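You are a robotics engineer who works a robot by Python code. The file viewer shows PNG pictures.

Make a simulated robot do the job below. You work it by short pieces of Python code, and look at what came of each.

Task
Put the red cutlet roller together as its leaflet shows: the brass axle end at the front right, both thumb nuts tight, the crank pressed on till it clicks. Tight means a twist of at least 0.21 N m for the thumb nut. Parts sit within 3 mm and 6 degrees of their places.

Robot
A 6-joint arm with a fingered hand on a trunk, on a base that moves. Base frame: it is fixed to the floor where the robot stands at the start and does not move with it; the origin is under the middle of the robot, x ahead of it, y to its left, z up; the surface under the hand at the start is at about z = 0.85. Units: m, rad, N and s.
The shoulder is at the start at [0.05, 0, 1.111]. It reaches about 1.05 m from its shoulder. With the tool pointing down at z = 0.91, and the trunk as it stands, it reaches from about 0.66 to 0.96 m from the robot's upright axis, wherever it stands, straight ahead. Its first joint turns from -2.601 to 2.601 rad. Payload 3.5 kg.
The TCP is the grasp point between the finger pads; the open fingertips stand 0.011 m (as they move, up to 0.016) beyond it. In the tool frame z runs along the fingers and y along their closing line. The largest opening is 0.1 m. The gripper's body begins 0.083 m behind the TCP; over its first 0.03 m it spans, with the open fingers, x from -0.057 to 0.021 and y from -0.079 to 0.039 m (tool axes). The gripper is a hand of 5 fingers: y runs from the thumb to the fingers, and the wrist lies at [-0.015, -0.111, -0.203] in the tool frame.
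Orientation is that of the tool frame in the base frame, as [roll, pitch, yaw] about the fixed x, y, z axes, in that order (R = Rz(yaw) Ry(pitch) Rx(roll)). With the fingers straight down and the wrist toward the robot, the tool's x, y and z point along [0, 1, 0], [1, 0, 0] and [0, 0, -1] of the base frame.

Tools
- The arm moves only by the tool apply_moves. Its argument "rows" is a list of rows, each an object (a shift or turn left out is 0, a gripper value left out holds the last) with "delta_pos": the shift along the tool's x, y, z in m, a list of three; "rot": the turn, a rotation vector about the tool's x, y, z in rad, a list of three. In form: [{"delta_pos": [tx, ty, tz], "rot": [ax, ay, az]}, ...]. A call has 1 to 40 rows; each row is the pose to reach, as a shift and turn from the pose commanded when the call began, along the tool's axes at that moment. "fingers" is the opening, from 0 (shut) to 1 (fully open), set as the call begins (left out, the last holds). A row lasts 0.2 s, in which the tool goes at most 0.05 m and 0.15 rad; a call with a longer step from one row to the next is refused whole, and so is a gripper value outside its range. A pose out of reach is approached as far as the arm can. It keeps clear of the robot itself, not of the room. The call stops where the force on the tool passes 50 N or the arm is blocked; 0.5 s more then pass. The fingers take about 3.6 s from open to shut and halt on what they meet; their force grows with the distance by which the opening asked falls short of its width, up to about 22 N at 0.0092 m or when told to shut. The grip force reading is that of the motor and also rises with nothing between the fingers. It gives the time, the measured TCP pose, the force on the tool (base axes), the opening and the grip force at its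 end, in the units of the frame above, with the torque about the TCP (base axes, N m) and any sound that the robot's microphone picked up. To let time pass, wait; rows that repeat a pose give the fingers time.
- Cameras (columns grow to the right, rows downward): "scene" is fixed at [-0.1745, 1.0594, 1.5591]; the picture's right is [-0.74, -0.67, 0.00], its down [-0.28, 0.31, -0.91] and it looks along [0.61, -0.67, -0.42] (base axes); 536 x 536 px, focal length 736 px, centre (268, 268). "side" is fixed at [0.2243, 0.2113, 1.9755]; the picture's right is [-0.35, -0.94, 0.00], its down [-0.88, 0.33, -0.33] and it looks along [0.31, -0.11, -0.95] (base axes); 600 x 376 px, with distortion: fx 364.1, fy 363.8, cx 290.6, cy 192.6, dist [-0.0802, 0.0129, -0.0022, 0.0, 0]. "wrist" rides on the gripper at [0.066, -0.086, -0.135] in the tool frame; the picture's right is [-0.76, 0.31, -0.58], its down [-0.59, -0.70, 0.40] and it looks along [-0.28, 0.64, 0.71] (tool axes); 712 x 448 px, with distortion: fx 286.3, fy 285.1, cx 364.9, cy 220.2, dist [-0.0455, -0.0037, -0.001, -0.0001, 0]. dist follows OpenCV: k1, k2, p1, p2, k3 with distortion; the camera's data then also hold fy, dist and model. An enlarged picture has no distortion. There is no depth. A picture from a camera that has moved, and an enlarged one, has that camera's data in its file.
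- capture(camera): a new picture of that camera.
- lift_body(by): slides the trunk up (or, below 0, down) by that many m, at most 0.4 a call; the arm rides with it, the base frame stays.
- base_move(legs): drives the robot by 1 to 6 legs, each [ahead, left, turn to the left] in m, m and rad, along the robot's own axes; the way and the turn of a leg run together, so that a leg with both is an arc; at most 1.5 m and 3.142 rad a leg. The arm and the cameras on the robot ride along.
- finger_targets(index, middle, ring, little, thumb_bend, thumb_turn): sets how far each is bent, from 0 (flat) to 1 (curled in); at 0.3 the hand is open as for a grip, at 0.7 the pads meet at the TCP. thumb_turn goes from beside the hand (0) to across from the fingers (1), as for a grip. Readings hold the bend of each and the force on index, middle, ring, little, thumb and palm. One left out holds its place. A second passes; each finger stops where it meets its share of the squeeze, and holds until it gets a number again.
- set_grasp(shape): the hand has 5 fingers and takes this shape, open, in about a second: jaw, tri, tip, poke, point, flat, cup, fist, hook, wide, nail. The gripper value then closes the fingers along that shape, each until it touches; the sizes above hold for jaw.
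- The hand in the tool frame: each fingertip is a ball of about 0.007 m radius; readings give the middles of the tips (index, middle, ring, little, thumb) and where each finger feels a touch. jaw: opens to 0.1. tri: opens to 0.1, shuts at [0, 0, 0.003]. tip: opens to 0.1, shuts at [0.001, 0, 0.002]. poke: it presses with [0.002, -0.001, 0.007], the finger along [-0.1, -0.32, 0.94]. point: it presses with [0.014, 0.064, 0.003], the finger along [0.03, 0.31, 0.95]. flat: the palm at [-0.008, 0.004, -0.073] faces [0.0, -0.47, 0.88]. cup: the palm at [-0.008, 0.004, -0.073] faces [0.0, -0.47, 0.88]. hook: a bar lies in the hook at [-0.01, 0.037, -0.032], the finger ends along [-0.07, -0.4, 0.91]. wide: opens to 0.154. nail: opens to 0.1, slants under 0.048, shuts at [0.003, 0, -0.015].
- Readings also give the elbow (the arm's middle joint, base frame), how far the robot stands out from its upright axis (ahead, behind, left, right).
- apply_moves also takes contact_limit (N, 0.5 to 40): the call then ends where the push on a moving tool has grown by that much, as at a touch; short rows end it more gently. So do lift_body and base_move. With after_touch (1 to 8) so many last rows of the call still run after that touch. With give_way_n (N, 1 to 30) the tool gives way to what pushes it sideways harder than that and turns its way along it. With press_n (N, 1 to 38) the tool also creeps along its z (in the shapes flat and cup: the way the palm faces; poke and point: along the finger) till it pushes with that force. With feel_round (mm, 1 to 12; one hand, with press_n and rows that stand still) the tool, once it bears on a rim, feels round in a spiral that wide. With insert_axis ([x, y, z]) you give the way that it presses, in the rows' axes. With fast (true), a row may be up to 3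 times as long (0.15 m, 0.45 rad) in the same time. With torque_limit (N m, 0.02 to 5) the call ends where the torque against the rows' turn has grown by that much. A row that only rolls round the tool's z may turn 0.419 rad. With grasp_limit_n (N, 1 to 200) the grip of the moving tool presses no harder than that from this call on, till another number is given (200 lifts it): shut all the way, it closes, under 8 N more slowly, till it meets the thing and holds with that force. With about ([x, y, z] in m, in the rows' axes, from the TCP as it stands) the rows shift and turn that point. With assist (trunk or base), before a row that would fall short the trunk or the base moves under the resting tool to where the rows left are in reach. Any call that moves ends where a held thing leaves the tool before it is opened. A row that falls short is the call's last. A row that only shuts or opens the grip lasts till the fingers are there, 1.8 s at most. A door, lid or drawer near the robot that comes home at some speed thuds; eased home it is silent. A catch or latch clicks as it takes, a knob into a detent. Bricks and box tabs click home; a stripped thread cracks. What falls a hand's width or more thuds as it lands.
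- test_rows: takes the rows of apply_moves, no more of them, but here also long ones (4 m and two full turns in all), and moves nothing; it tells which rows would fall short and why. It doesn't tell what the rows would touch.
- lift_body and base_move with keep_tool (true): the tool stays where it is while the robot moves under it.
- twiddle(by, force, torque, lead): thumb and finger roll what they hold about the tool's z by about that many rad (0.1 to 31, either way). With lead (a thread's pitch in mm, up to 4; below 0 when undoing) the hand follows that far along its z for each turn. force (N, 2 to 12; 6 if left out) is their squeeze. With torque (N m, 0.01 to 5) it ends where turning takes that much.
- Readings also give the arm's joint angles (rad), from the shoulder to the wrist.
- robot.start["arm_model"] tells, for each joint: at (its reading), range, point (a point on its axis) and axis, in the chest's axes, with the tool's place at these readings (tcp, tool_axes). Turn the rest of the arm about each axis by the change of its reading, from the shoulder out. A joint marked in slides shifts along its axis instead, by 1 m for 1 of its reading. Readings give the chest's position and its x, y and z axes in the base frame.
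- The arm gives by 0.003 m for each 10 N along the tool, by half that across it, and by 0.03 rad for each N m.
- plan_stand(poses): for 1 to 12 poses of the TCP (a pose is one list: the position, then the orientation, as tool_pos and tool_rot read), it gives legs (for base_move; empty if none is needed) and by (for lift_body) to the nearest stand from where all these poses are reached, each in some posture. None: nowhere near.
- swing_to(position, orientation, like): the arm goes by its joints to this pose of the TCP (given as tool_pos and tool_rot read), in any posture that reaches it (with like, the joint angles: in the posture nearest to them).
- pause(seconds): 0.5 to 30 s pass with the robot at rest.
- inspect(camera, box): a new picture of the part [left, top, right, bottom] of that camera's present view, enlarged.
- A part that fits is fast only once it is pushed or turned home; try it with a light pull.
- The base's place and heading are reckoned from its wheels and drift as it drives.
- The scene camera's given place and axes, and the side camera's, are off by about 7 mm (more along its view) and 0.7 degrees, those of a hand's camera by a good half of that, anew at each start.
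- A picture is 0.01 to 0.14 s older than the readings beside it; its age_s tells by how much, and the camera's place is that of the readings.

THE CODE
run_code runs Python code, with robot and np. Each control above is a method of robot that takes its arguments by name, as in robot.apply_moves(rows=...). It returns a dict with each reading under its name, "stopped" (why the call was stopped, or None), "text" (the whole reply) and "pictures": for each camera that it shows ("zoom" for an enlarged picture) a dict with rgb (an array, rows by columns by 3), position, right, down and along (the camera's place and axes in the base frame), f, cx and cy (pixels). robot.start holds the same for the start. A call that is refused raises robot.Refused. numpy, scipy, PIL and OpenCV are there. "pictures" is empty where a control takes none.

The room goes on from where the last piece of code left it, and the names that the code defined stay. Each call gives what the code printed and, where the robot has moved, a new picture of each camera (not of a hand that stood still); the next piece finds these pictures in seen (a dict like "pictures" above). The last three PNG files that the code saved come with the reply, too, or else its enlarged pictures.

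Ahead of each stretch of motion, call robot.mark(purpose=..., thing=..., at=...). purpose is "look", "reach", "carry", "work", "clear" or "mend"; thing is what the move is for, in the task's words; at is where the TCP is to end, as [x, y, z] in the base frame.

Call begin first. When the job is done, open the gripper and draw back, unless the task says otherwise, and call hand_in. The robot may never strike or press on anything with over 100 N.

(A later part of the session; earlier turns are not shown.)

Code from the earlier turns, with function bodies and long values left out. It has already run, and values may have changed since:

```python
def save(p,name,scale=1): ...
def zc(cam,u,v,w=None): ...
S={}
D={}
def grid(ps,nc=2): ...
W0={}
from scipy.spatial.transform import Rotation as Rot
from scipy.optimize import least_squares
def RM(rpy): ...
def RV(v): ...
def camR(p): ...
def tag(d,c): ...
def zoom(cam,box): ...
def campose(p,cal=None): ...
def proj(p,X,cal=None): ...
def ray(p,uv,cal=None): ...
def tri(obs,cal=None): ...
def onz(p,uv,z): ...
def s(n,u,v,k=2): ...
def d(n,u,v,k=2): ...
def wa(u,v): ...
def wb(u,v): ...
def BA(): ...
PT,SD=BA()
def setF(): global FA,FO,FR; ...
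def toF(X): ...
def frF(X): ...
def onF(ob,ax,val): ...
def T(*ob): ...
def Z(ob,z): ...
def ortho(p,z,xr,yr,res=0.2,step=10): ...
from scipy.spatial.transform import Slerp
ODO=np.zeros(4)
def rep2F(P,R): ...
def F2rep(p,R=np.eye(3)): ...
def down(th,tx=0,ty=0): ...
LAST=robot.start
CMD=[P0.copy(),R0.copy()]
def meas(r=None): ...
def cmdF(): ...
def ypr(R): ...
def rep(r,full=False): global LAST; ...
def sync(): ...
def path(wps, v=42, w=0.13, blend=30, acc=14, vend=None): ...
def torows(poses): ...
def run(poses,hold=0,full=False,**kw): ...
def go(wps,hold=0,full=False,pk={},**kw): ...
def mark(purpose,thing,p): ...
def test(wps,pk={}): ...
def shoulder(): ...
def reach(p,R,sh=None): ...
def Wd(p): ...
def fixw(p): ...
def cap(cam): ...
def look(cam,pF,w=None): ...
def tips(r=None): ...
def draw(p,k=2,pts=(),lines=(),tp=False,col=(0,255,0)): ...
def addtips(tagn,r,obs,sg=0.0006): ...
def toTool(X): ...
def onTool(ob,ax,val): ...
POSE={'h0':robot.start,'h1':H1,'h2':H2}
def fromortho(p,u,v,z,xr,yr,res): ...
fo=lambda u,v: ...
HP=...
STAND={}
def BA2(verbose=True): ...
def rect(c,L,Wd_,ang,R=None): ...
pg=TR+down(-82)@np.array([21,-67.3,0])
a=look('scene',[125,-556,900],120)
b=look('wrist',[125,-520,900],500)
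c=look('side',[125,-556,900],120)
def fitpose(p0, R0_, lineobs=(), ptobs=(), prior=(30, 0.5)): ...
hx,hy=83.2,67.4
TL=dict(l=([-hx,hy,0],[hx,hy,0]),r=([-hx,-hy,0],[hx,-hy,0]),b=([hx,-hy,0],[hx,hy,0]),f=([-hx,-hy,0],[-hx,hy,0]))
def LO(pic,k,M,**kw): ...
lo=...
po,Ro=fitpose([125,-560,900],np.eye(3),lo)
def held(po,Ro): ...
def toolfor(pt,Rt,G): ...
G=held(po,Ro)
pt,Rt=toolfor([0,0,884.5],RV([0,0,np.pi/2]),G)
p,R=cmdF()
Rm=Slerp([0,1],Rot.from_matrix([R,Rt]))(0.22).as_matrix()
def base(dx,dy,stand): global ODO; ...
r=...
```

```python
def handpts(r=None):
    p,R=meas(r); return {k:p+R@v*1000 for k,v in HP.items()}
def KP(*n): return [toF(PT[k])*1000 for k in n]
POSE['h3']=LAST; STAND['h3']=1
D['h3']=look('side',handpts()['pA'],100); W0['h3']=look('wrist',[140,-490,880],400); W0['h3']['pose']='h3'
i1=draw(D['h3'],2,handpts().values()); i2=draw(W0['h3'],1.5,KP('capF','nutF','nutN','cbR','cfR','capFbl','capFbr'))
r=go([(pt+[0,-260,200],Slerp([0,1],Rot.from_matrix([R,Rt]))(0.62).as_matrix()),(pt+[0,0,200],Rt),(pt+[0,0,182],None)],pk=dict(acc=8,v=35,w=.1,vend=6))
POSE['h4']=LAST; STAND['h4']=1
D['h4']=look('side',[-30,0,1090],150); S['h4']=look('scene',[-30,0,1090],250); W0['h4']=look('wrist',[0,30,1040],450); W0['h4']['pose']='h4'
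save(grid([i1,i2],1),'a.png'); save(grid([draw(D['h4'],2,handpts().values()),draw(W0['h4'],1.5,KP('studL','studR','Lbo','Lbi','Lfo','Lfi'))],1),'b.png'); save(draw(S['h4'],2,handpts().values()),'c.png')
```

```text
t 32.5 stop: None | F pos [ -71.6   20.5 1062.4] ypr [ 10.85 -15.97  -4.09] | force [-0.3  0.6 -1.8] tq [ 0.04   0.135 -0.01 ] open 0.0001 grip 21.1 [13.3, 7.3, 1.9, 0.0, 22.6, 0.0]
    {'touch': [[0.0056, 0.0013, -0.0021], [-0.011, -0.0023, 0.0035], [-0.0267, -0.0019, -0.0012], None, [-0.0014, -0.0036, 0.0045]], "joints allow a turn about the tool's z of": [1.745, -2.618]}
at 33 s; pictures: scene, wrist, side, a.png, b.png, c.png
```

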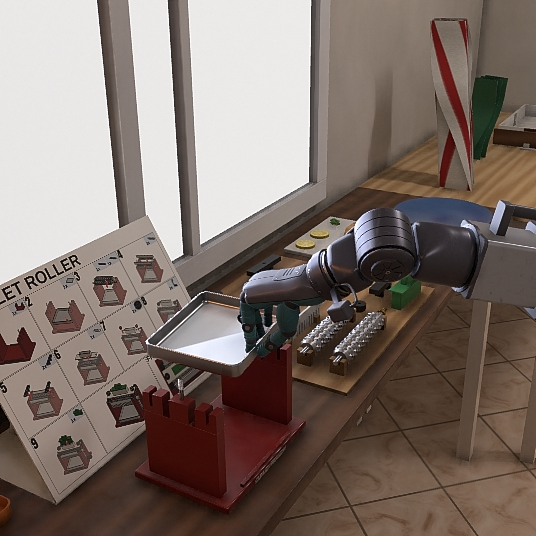

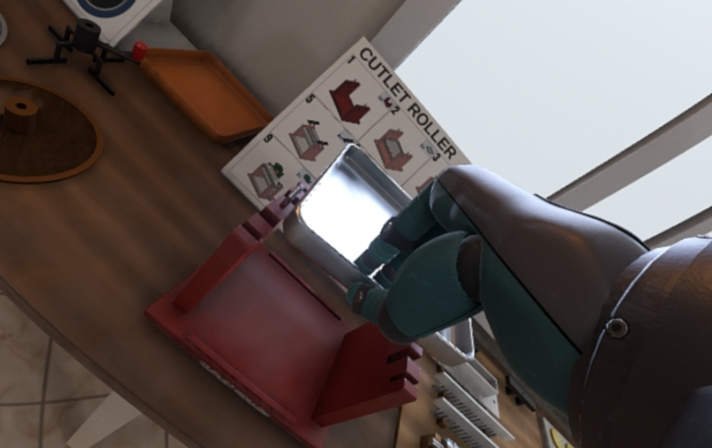

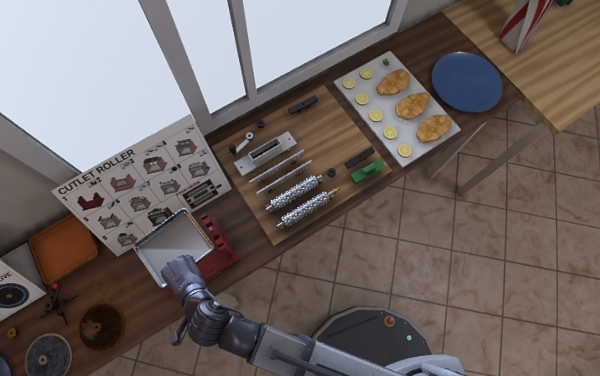

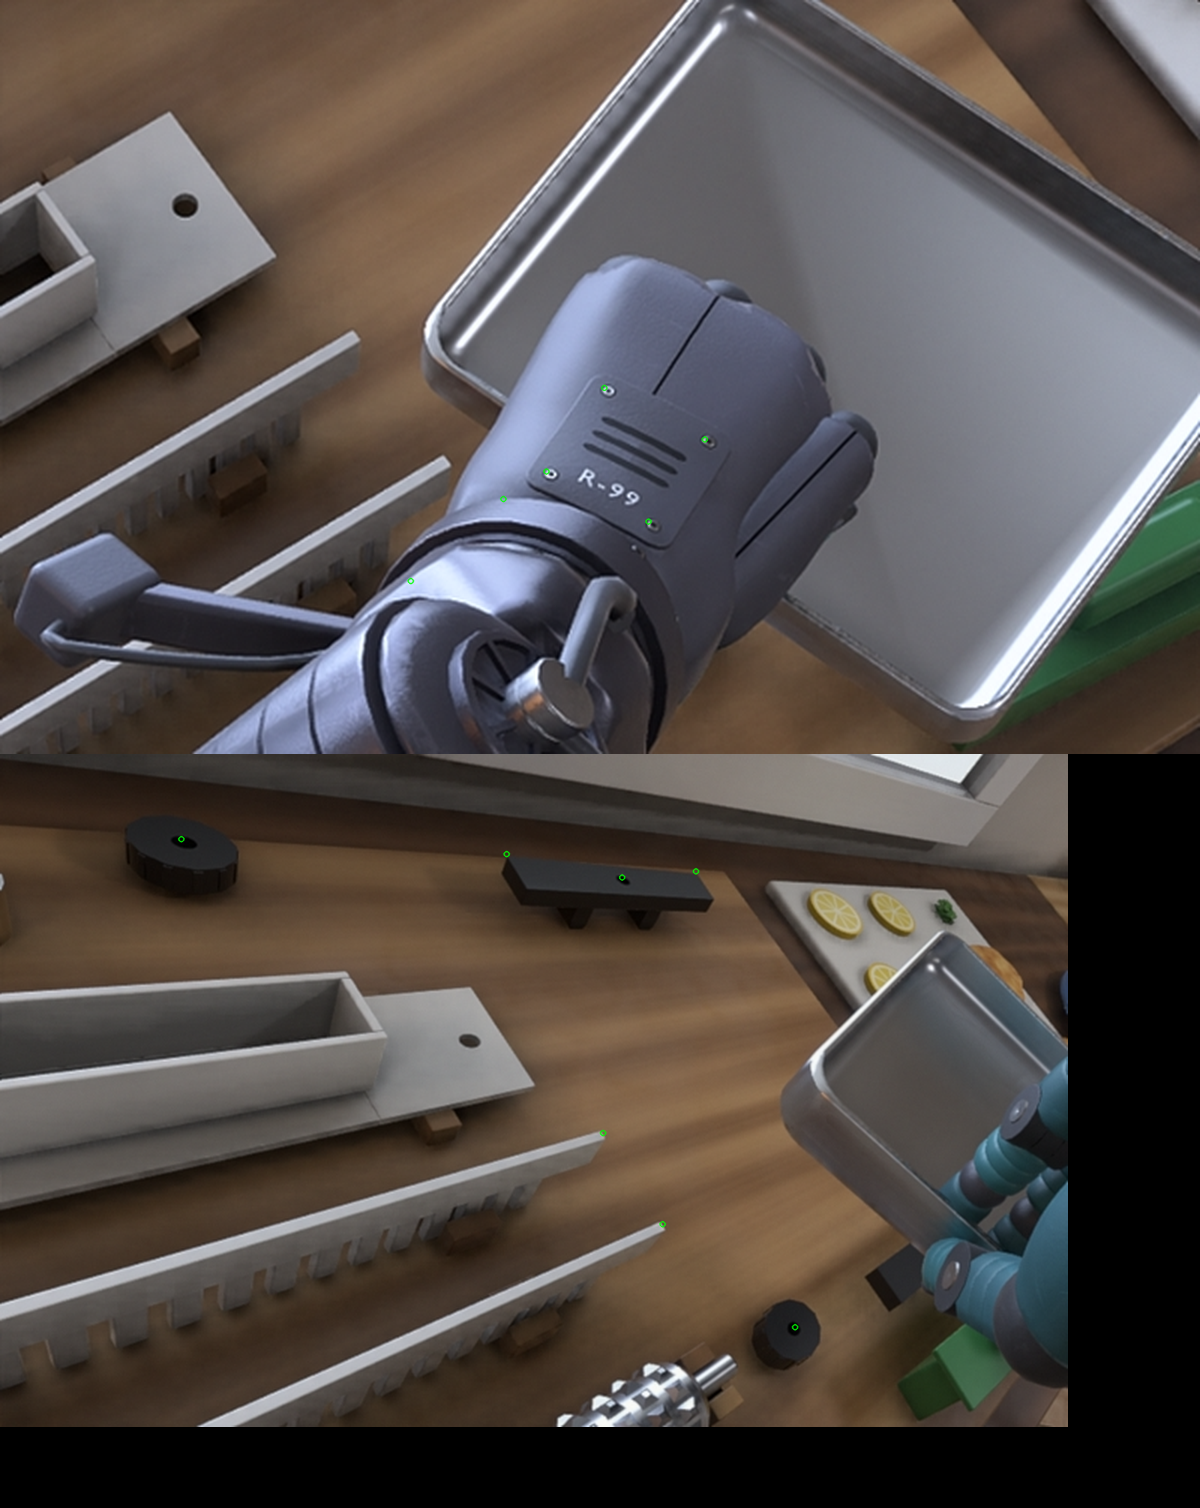

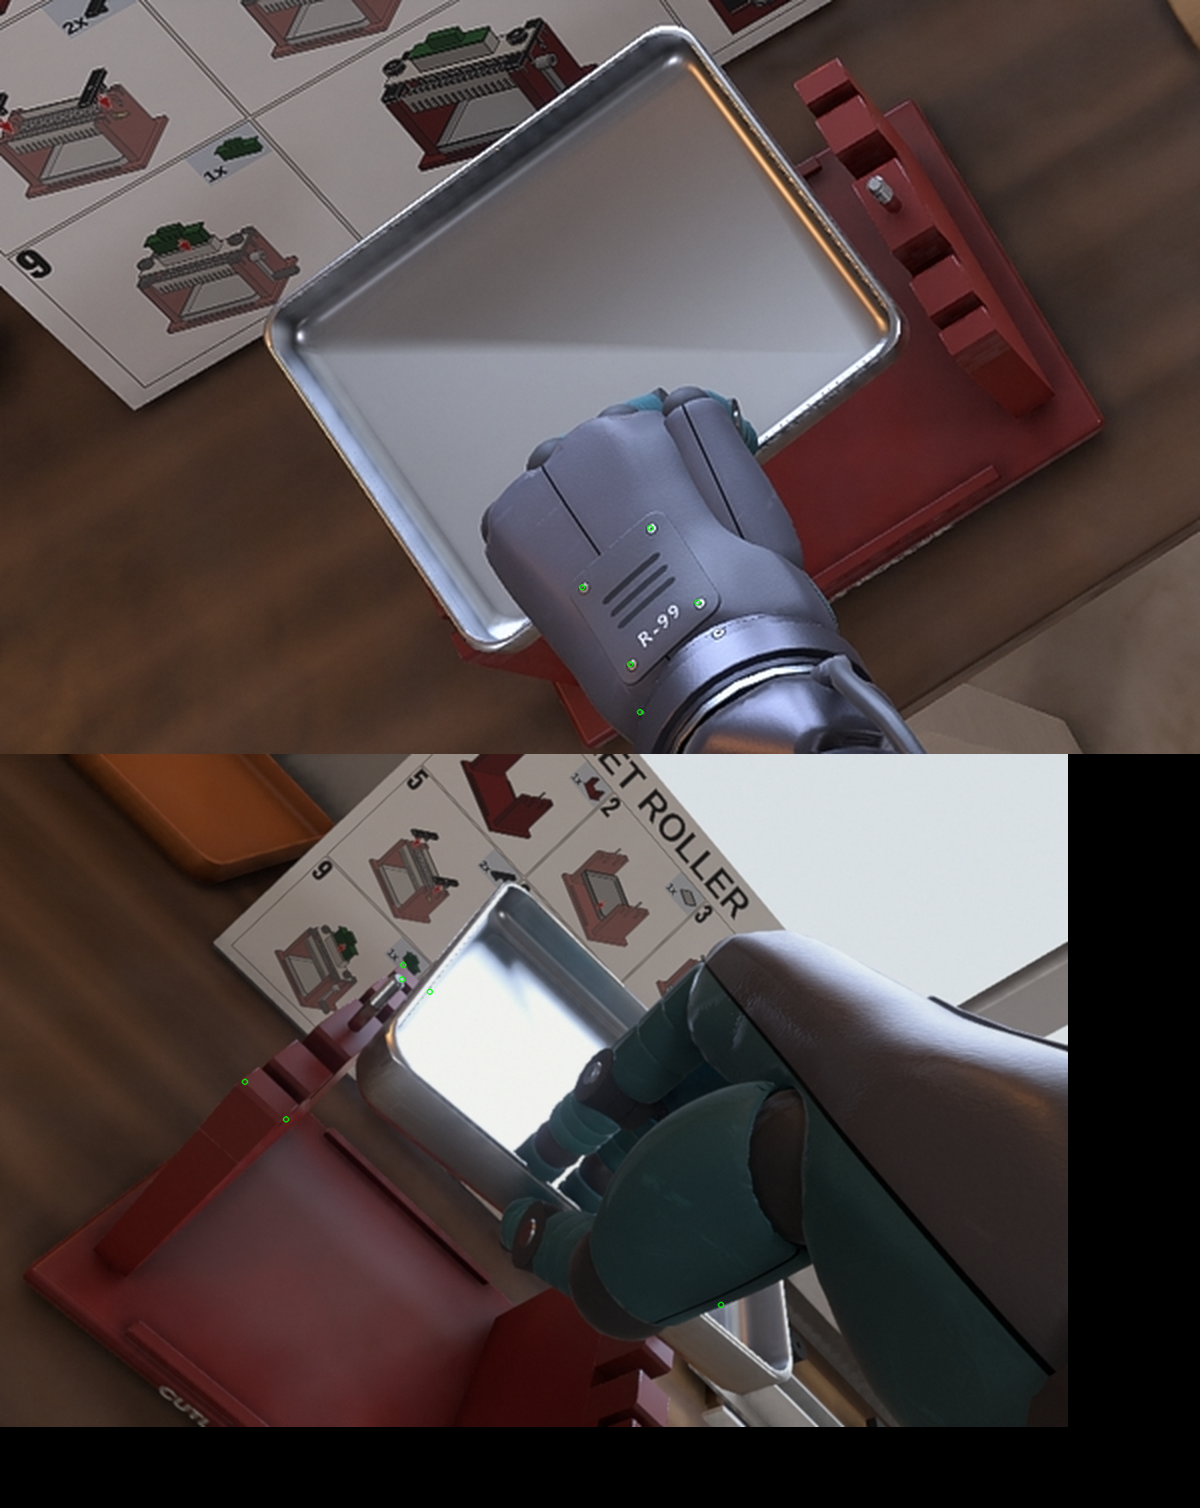

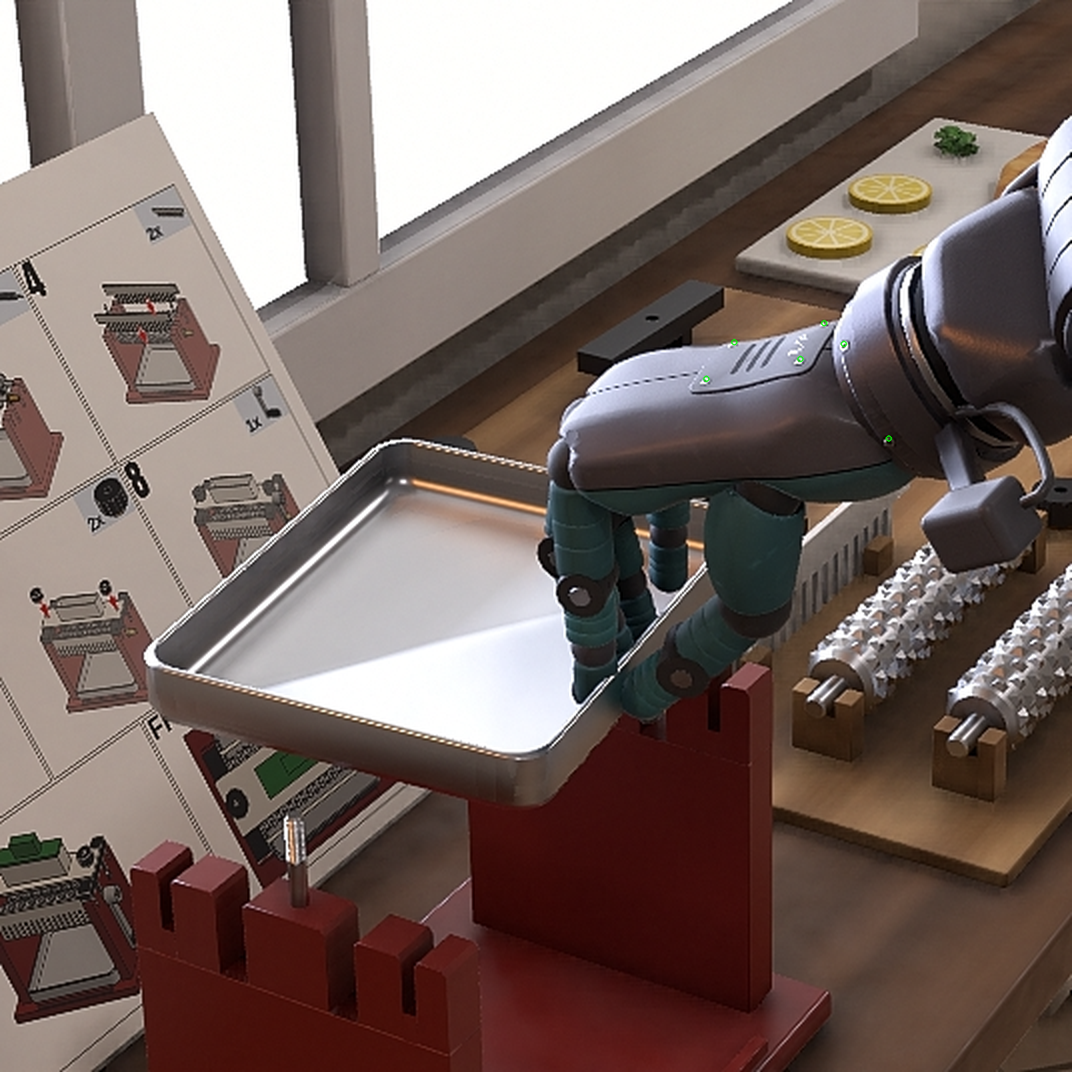

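```python
lo=LO(D['h4'],2,TL,r=[(330,258),(620,52)],b=[(300,398),(450,613)],f=[(720,70),(880,288)],l=[(790,427),(870,366)])+LO(S['h4'],2,TL,r=[(200,600),(360,465)],b=[(230,686),(480,744)],f=[(440,443),(530,464)],l=[(580,715),(680,600)])
po,Ro=fitpose([0,0,1068],RV([0,0,np.pi/2]),lo)
tl=[rect(po,168,136.5,0,Ro)]
save(draw(D['h4'],2,lines=tl),'a.png'); save(draw(S['h4'],2,lines=tl),'b.png'); print(cmdF()[0],meas()[0])
```

```text
pose [  -3.3    5.8 1070.2] rpy [-3.64  0.71 95.86] sd [0.2 0.2 0.3] [0.18 0.25 0.17] res [ 3.6  2.6  1.2 -0.2 -0.9 -0.4 -2.3 -2.2  0.1 -0.5  3.9 -3.   0.2 -0.6 -1.1 -0.2]
[ -69.3022   19.3865 1060.7506] [ -71.6406   20.5086 1062.4   ]
at 33 s; pictures: a.png, b.png
```

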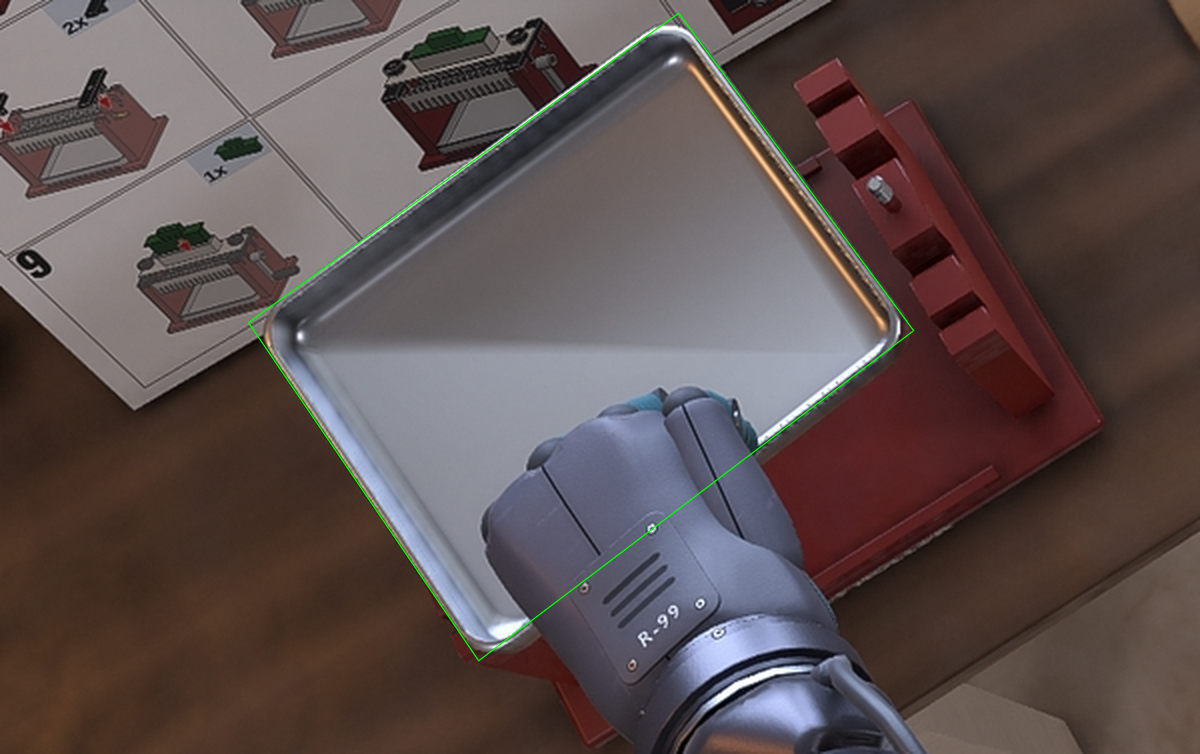

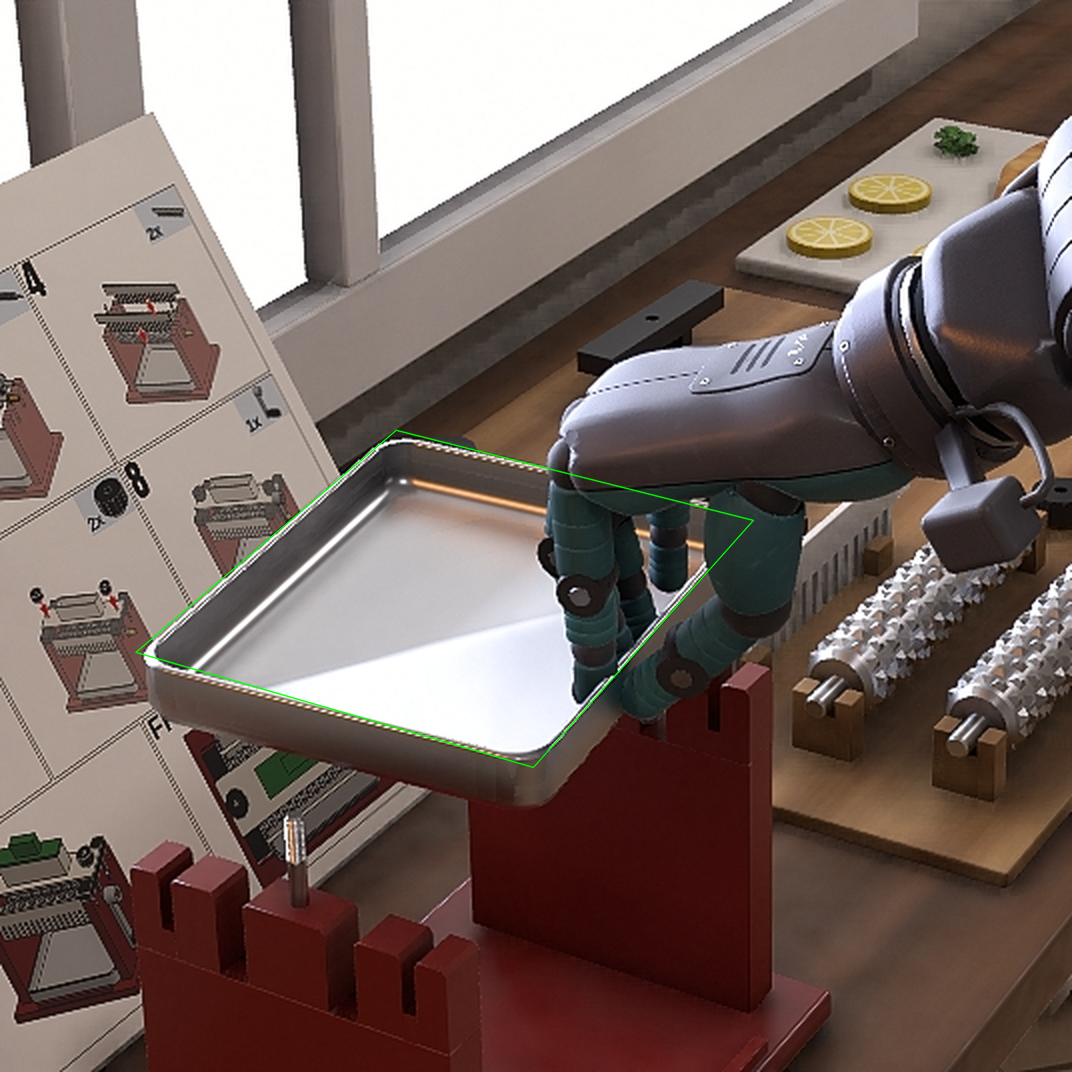

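```python
def blendcmd(k=0.5):
    CMD[0]=CMD[0]+k*(np.array(LAST['tool_pos'])-CMD[0]); CMD[1]=CMD[1]@RV(k*Rot.from_matrix(CMD[1].T@RM(LAST['tool_rot'])).as_rotvec())
blendcmd(0.8)
G=held(po,Ro); RZ90=RV([0,0,np.pi/2])
r=go([toolfor([0,0,1056],RZ90,G),toolfor([0,0,1024],RZ90,G)],pk=dict(acc=6,v=20,w=.05,blend=8))
a=look('scene',[0,0,1010],150); c=look('side',[0,0,1020],130)
tl=[rect([0,0,1024],168,136.5,90)]
save(draw(c,2,lines=tl),'a.png'); save(draw(a,2,lines=tl),'b.png')
```

```text
t 34.2 stop: None | F pos [ -66.4   21.7 1020.9] ypr [  4.71 -12.62  -3.27] | force [-0.3  0.1 -1.7] tq [-0.     0.092 -0.02 ] open 0.0001 grip 21.9 [13.5, 7.8, 1.4, 0.0, 22.7, 0.0]
    {'touch': [[0.0067, 0.0008, -0.0027], [-0.0107, -0.0019, 0.0022], [-0.0263, -0.0017, -0.0019], None, [0.0, -0.0043, 0.0037]], "joints allow a turn about the tool's z of": [1.745, -2.618]}
at 34 s; pictures: scene, wrist, side, a.png, b.png
```

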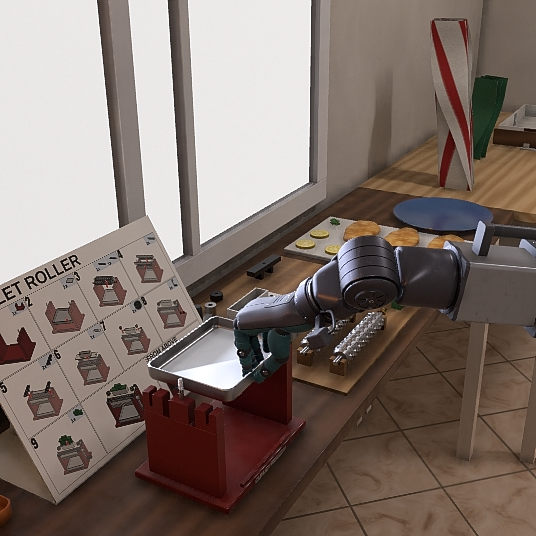

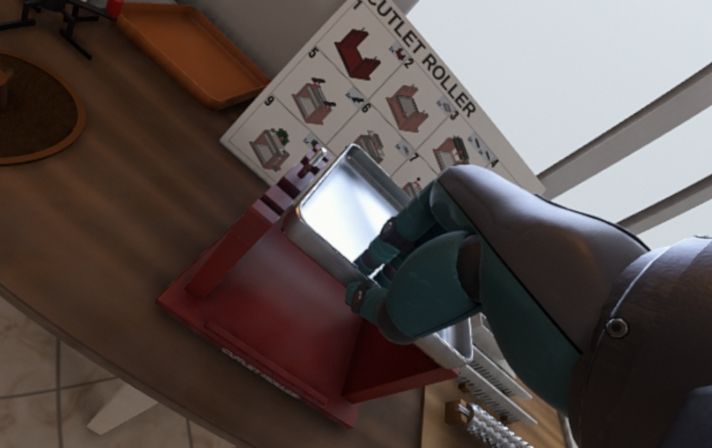

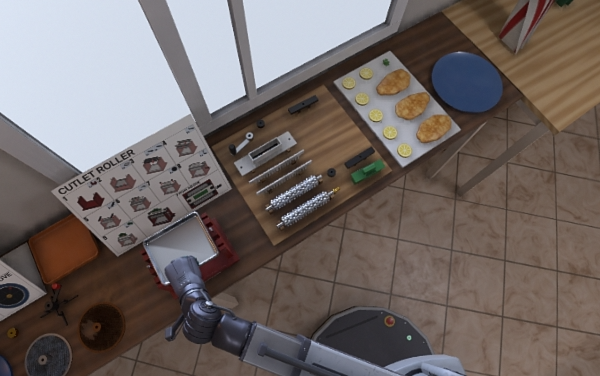

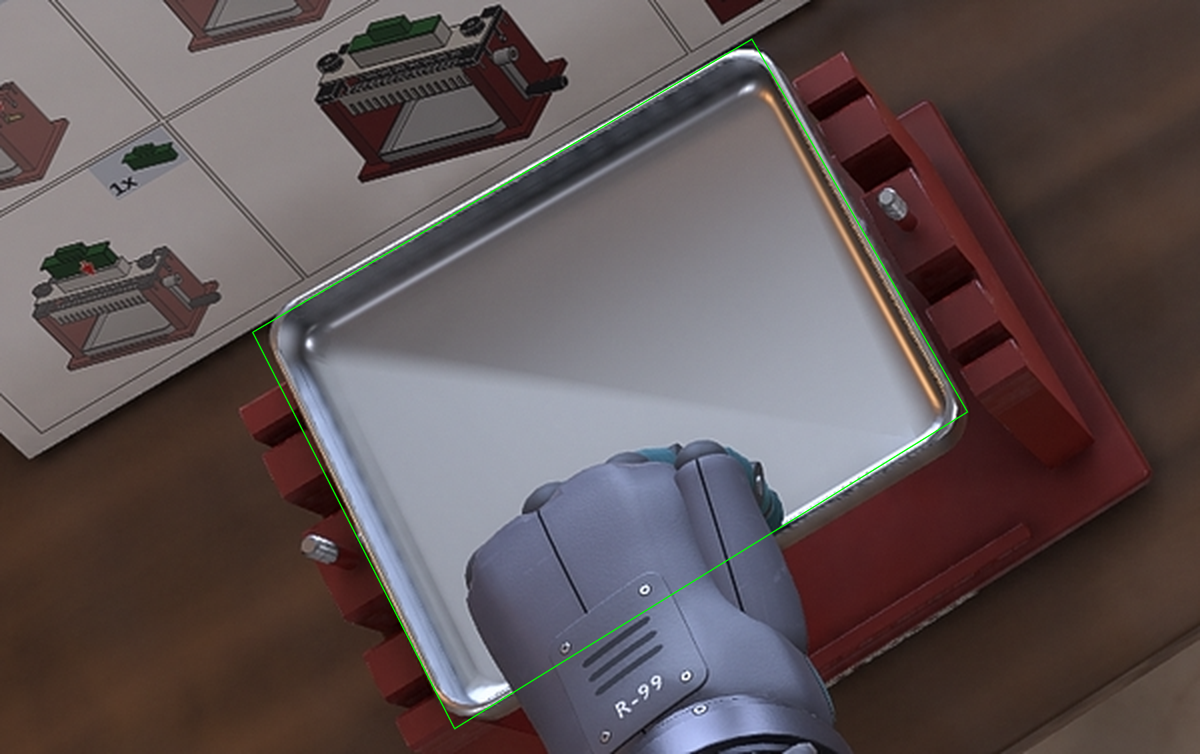

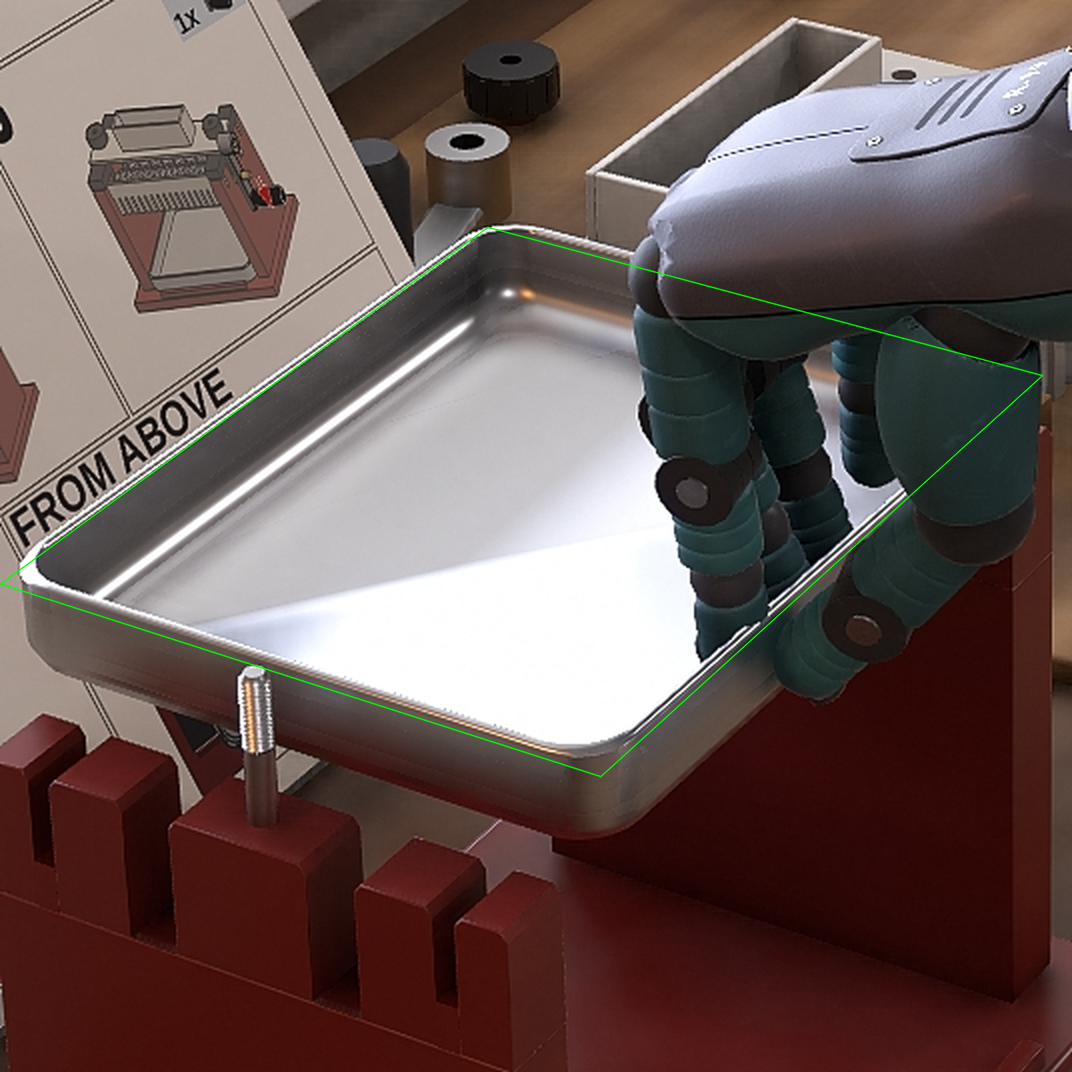

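```python
lo=LO(c,2,TL,r=[(330,282),(700,68)],b=[(300,412),(430,668)],f=[(790,107),(940,372)],l=[(800,516),(920,441)])+LO(a,2,TL,r=[(100,501),(440,255)],b=[(150,617),(500,731)],f=[(560,235),(620,251)],l=[(660,712),(880,511)])
po,Ro=fitpose([0,0,1024],RZ90,lo); G=held(po,Ro)
Rl=RV([0,np.radians(2.2),0])@RZ90
r=go([toolfor([0,0,1023],RZ90,G),toolfor([0,0,1010],RZ90,G)],pk=dict(acc=5,v=5,blend=1),contact_limit=3)
if not r['stopped']:
    r=go([toolfor([0,0,898],Rl,G)],pk=dict(acc=7,v=21))
a=look('scene',[0,0,890],150); c=look('side',[0,0,890],130); b=look('wrist',[-70,20,880],500)
tl=[rect([0,0,898],168,136.5,0,Rl)]
save(draw(c,2,lines=tl),'a.png'); save(draw(a,2,lines=tl),'b.png'); save(draw(b,1.5,lines=tl),'c.png')
```

```text
pose [  -0.1   -0.8 1026.1] rpy [-0.59  0.15 89.63] sd [0.2 0.2 0.2] [0.11 0.15 0.13] res [ 1.4  1.  -0.7 -1.1  0.6  1.1 -1.8 -1.   0.2  0.   0.7 -0.8  0.4  0.  -0.6  0.9]
t 35.5 stop: None | F pos [ -66.3   21.9 1004.7] ypr [  5.12 -11.93  -2.98] | force [-0.9 -0.2 -1.5] tq [0.056 0.07  0.02 ] open 0.0001 grip 21.9 [13.9, 5.4, 1.9, 0.0, 21.0, 0.1]
    {'touch': [[0.0073, 0.0008, -0.0017], [-0.0092, -0.0006, 0.0029], [-0.0277, -0.0015, -0.0014], None, [0.0004, -0.0042, 0.0038]], "joints allow a turn about the tool's z of": [1.745, -2.793]}
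t 37.6 stop: None | F pos [-66.6  20.7 894.9] ypr [ 4.99 -9.59 -2.9 ] | force [-0.1 -0.7 -1.3] tq [ 0.029  0.086 -0.03 ] open 0.0001 grip 22.1 [13.7, 6.1, 1.6, 0.0, 21.3, 0.0]
    {'touch': [[0.0071, 0.001, -0.0019], [-0.0099, -0.0022, 0.0033], [-0.026, -0.0018, -0.0008], None, [-0.0008, -0.0042, 0.0036]], "joints allow a turn about the tool's z of": [2.094, -2.967]}
at 38 s; pictures: scene, wrist, side, a.png, b.png, c.png
```

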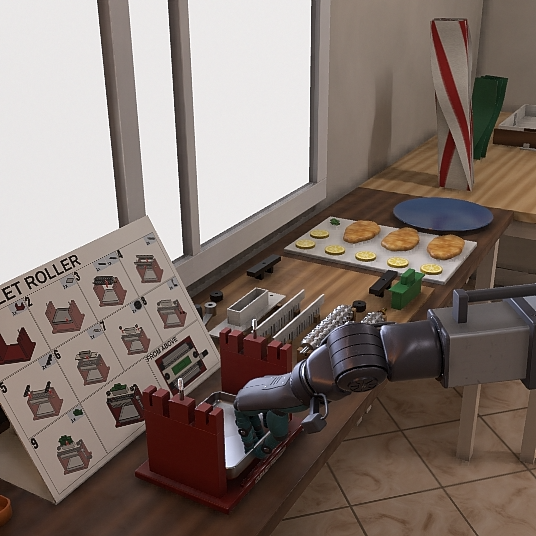

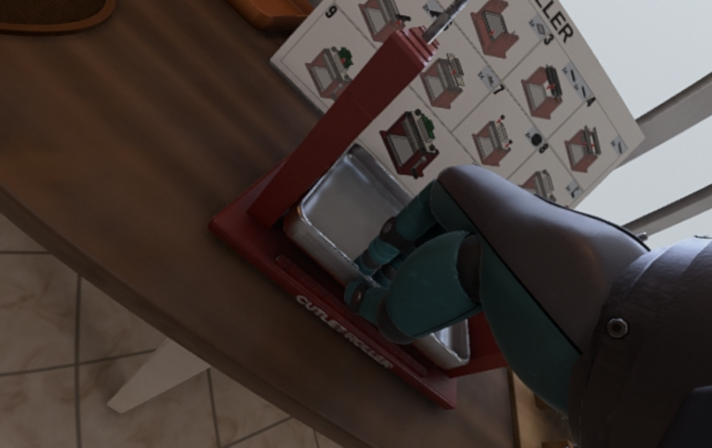

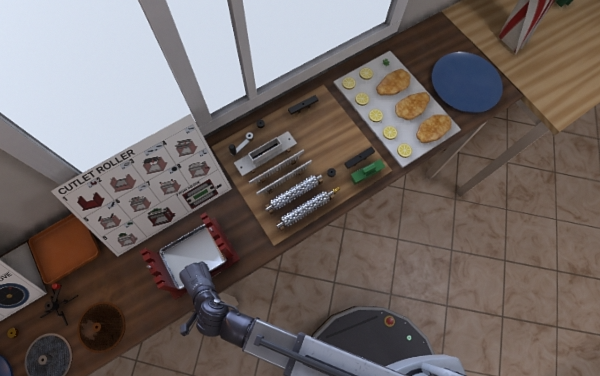

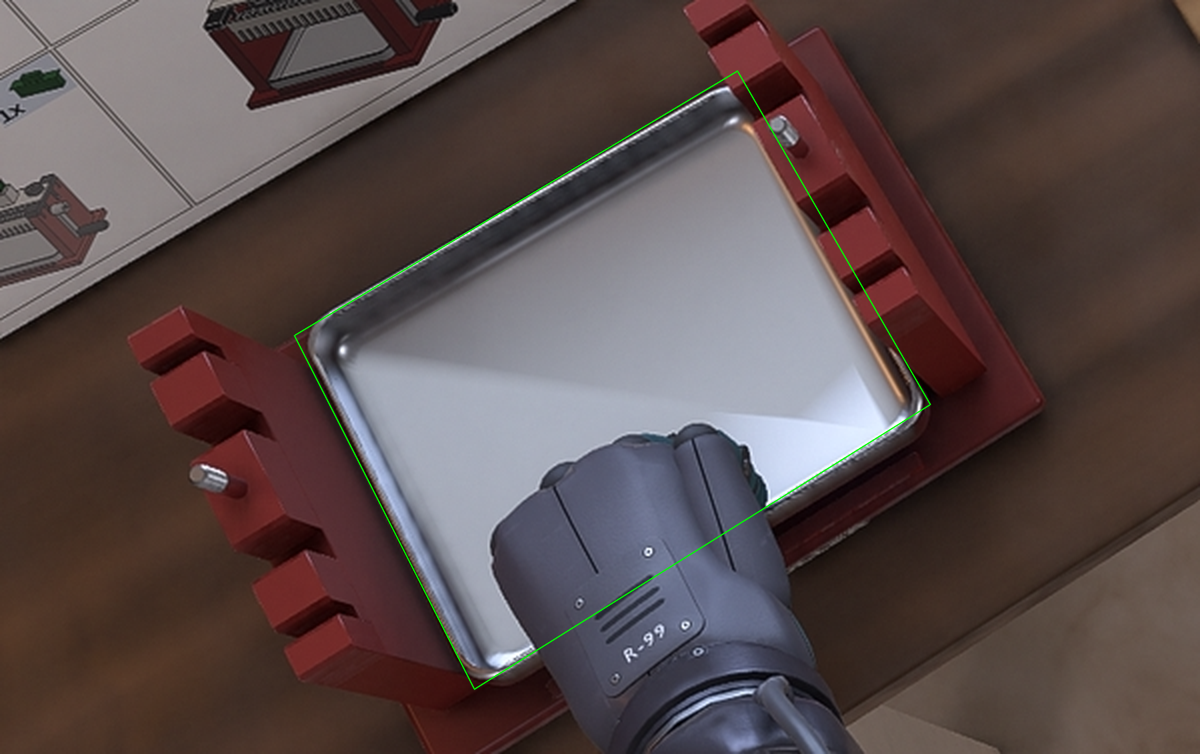

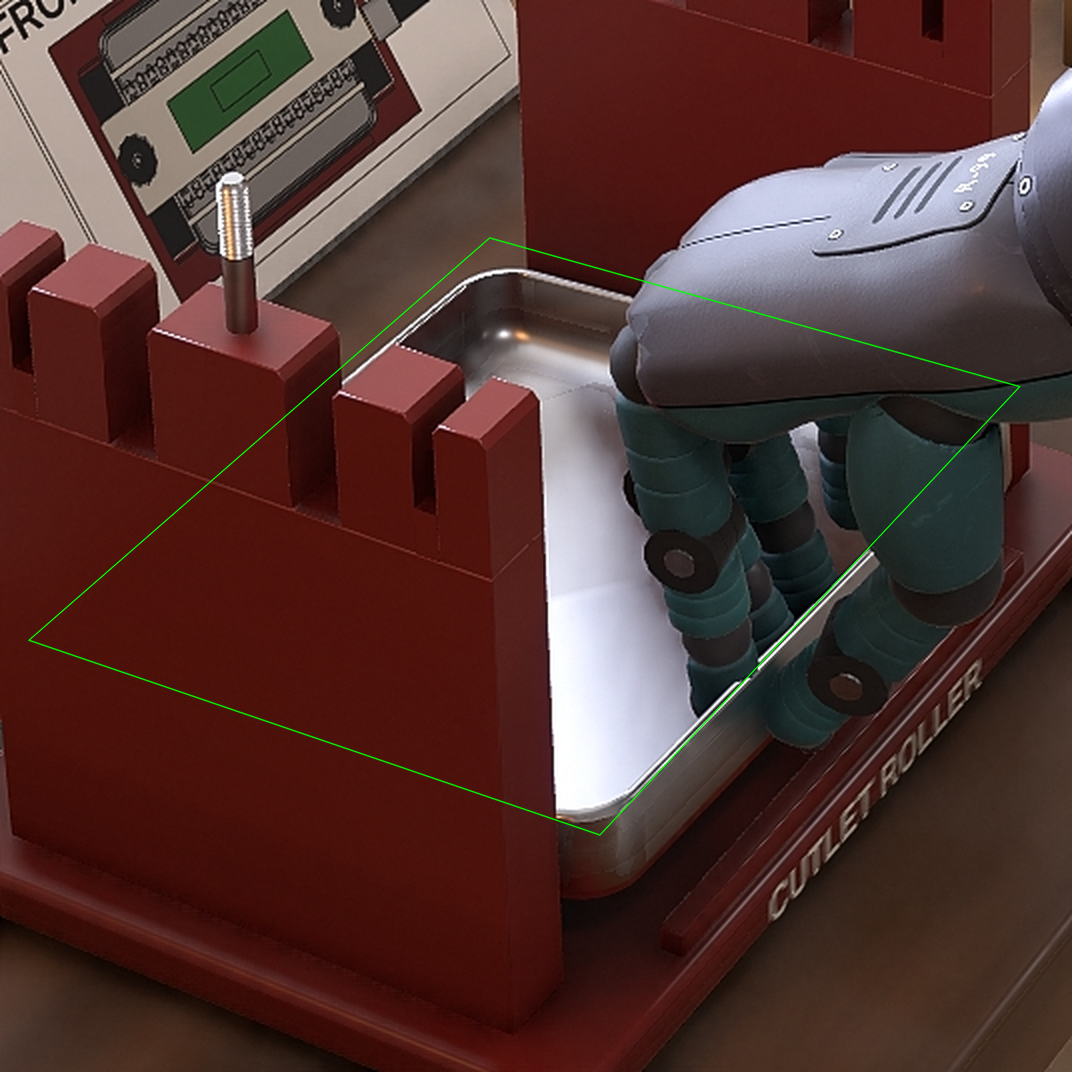

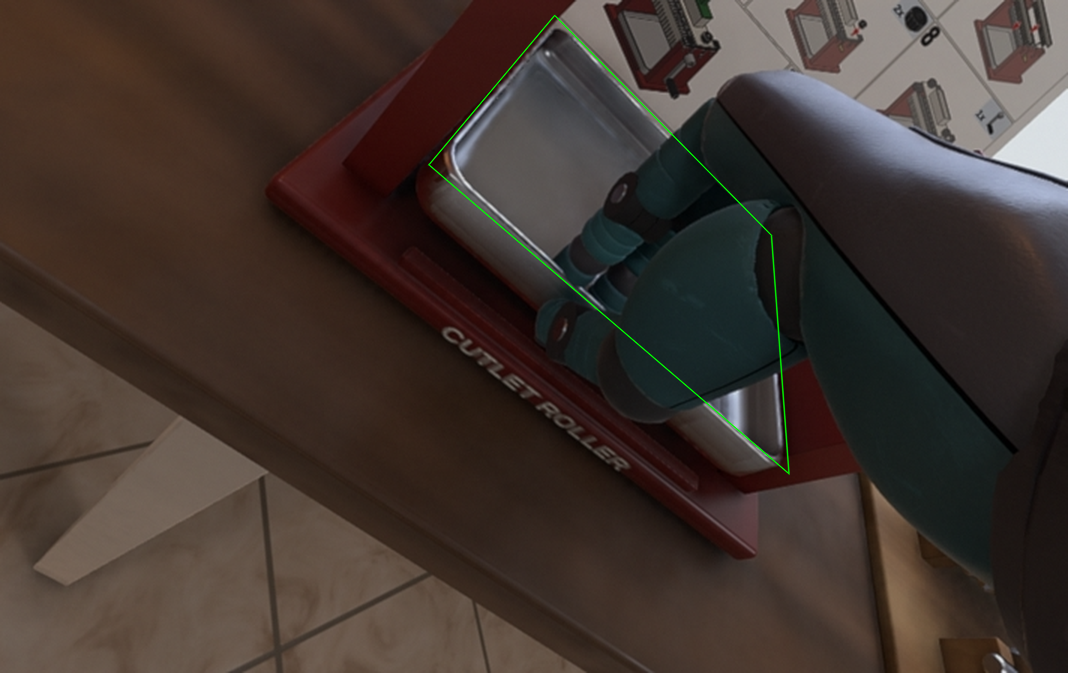

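```python
p,R=cmdF()
r=go([(p+[0.3,0,-13],None)],pk=dict(acc=3,v=3),contact_limit=3)
a=look('scene',[0,0,890],150); c=look('side',[0,0,890],130)
tl=[rect([0,0,884.4],168,136.5,90)]
save(draw(c,2,lines=tl),'a.png'); save(draw(a,2,lines=tl),'b.png')
```

```text
t 39.4 stop: stopped in row 5: the force on the tool changed by as much as was asked; the commanded pose now lies on the row's line, as far along as the tool got | F pos [-66.9  22.4 884.3] ypr [ 5.05 -9.59 -2.9 ] | force [ 0.1  0.7 -1. ] tq [0.012 0.1   0.   ] open 0.0001 grip 22.3 [13.3, 6.2, 1.9, 0.0, 21.2, 0.1]
    {'touch': [[0.0075, 0.001, -0.0012], [-0.0099, -0.0016, 0.0034], [-0.0263, -0.0017, -0.0011], None, [0.0003, -0.004, 0.0037]], "joints allow a turn about the tool's z of": [2.094, -3.142], 'stopped in row 5': "the force on the tool changed by as much as was asked; the commanded pose now lies on the row's line, as far along as the tool got"}
at 39 s; pictures: scene, wrist, side, a.png, b.png
```

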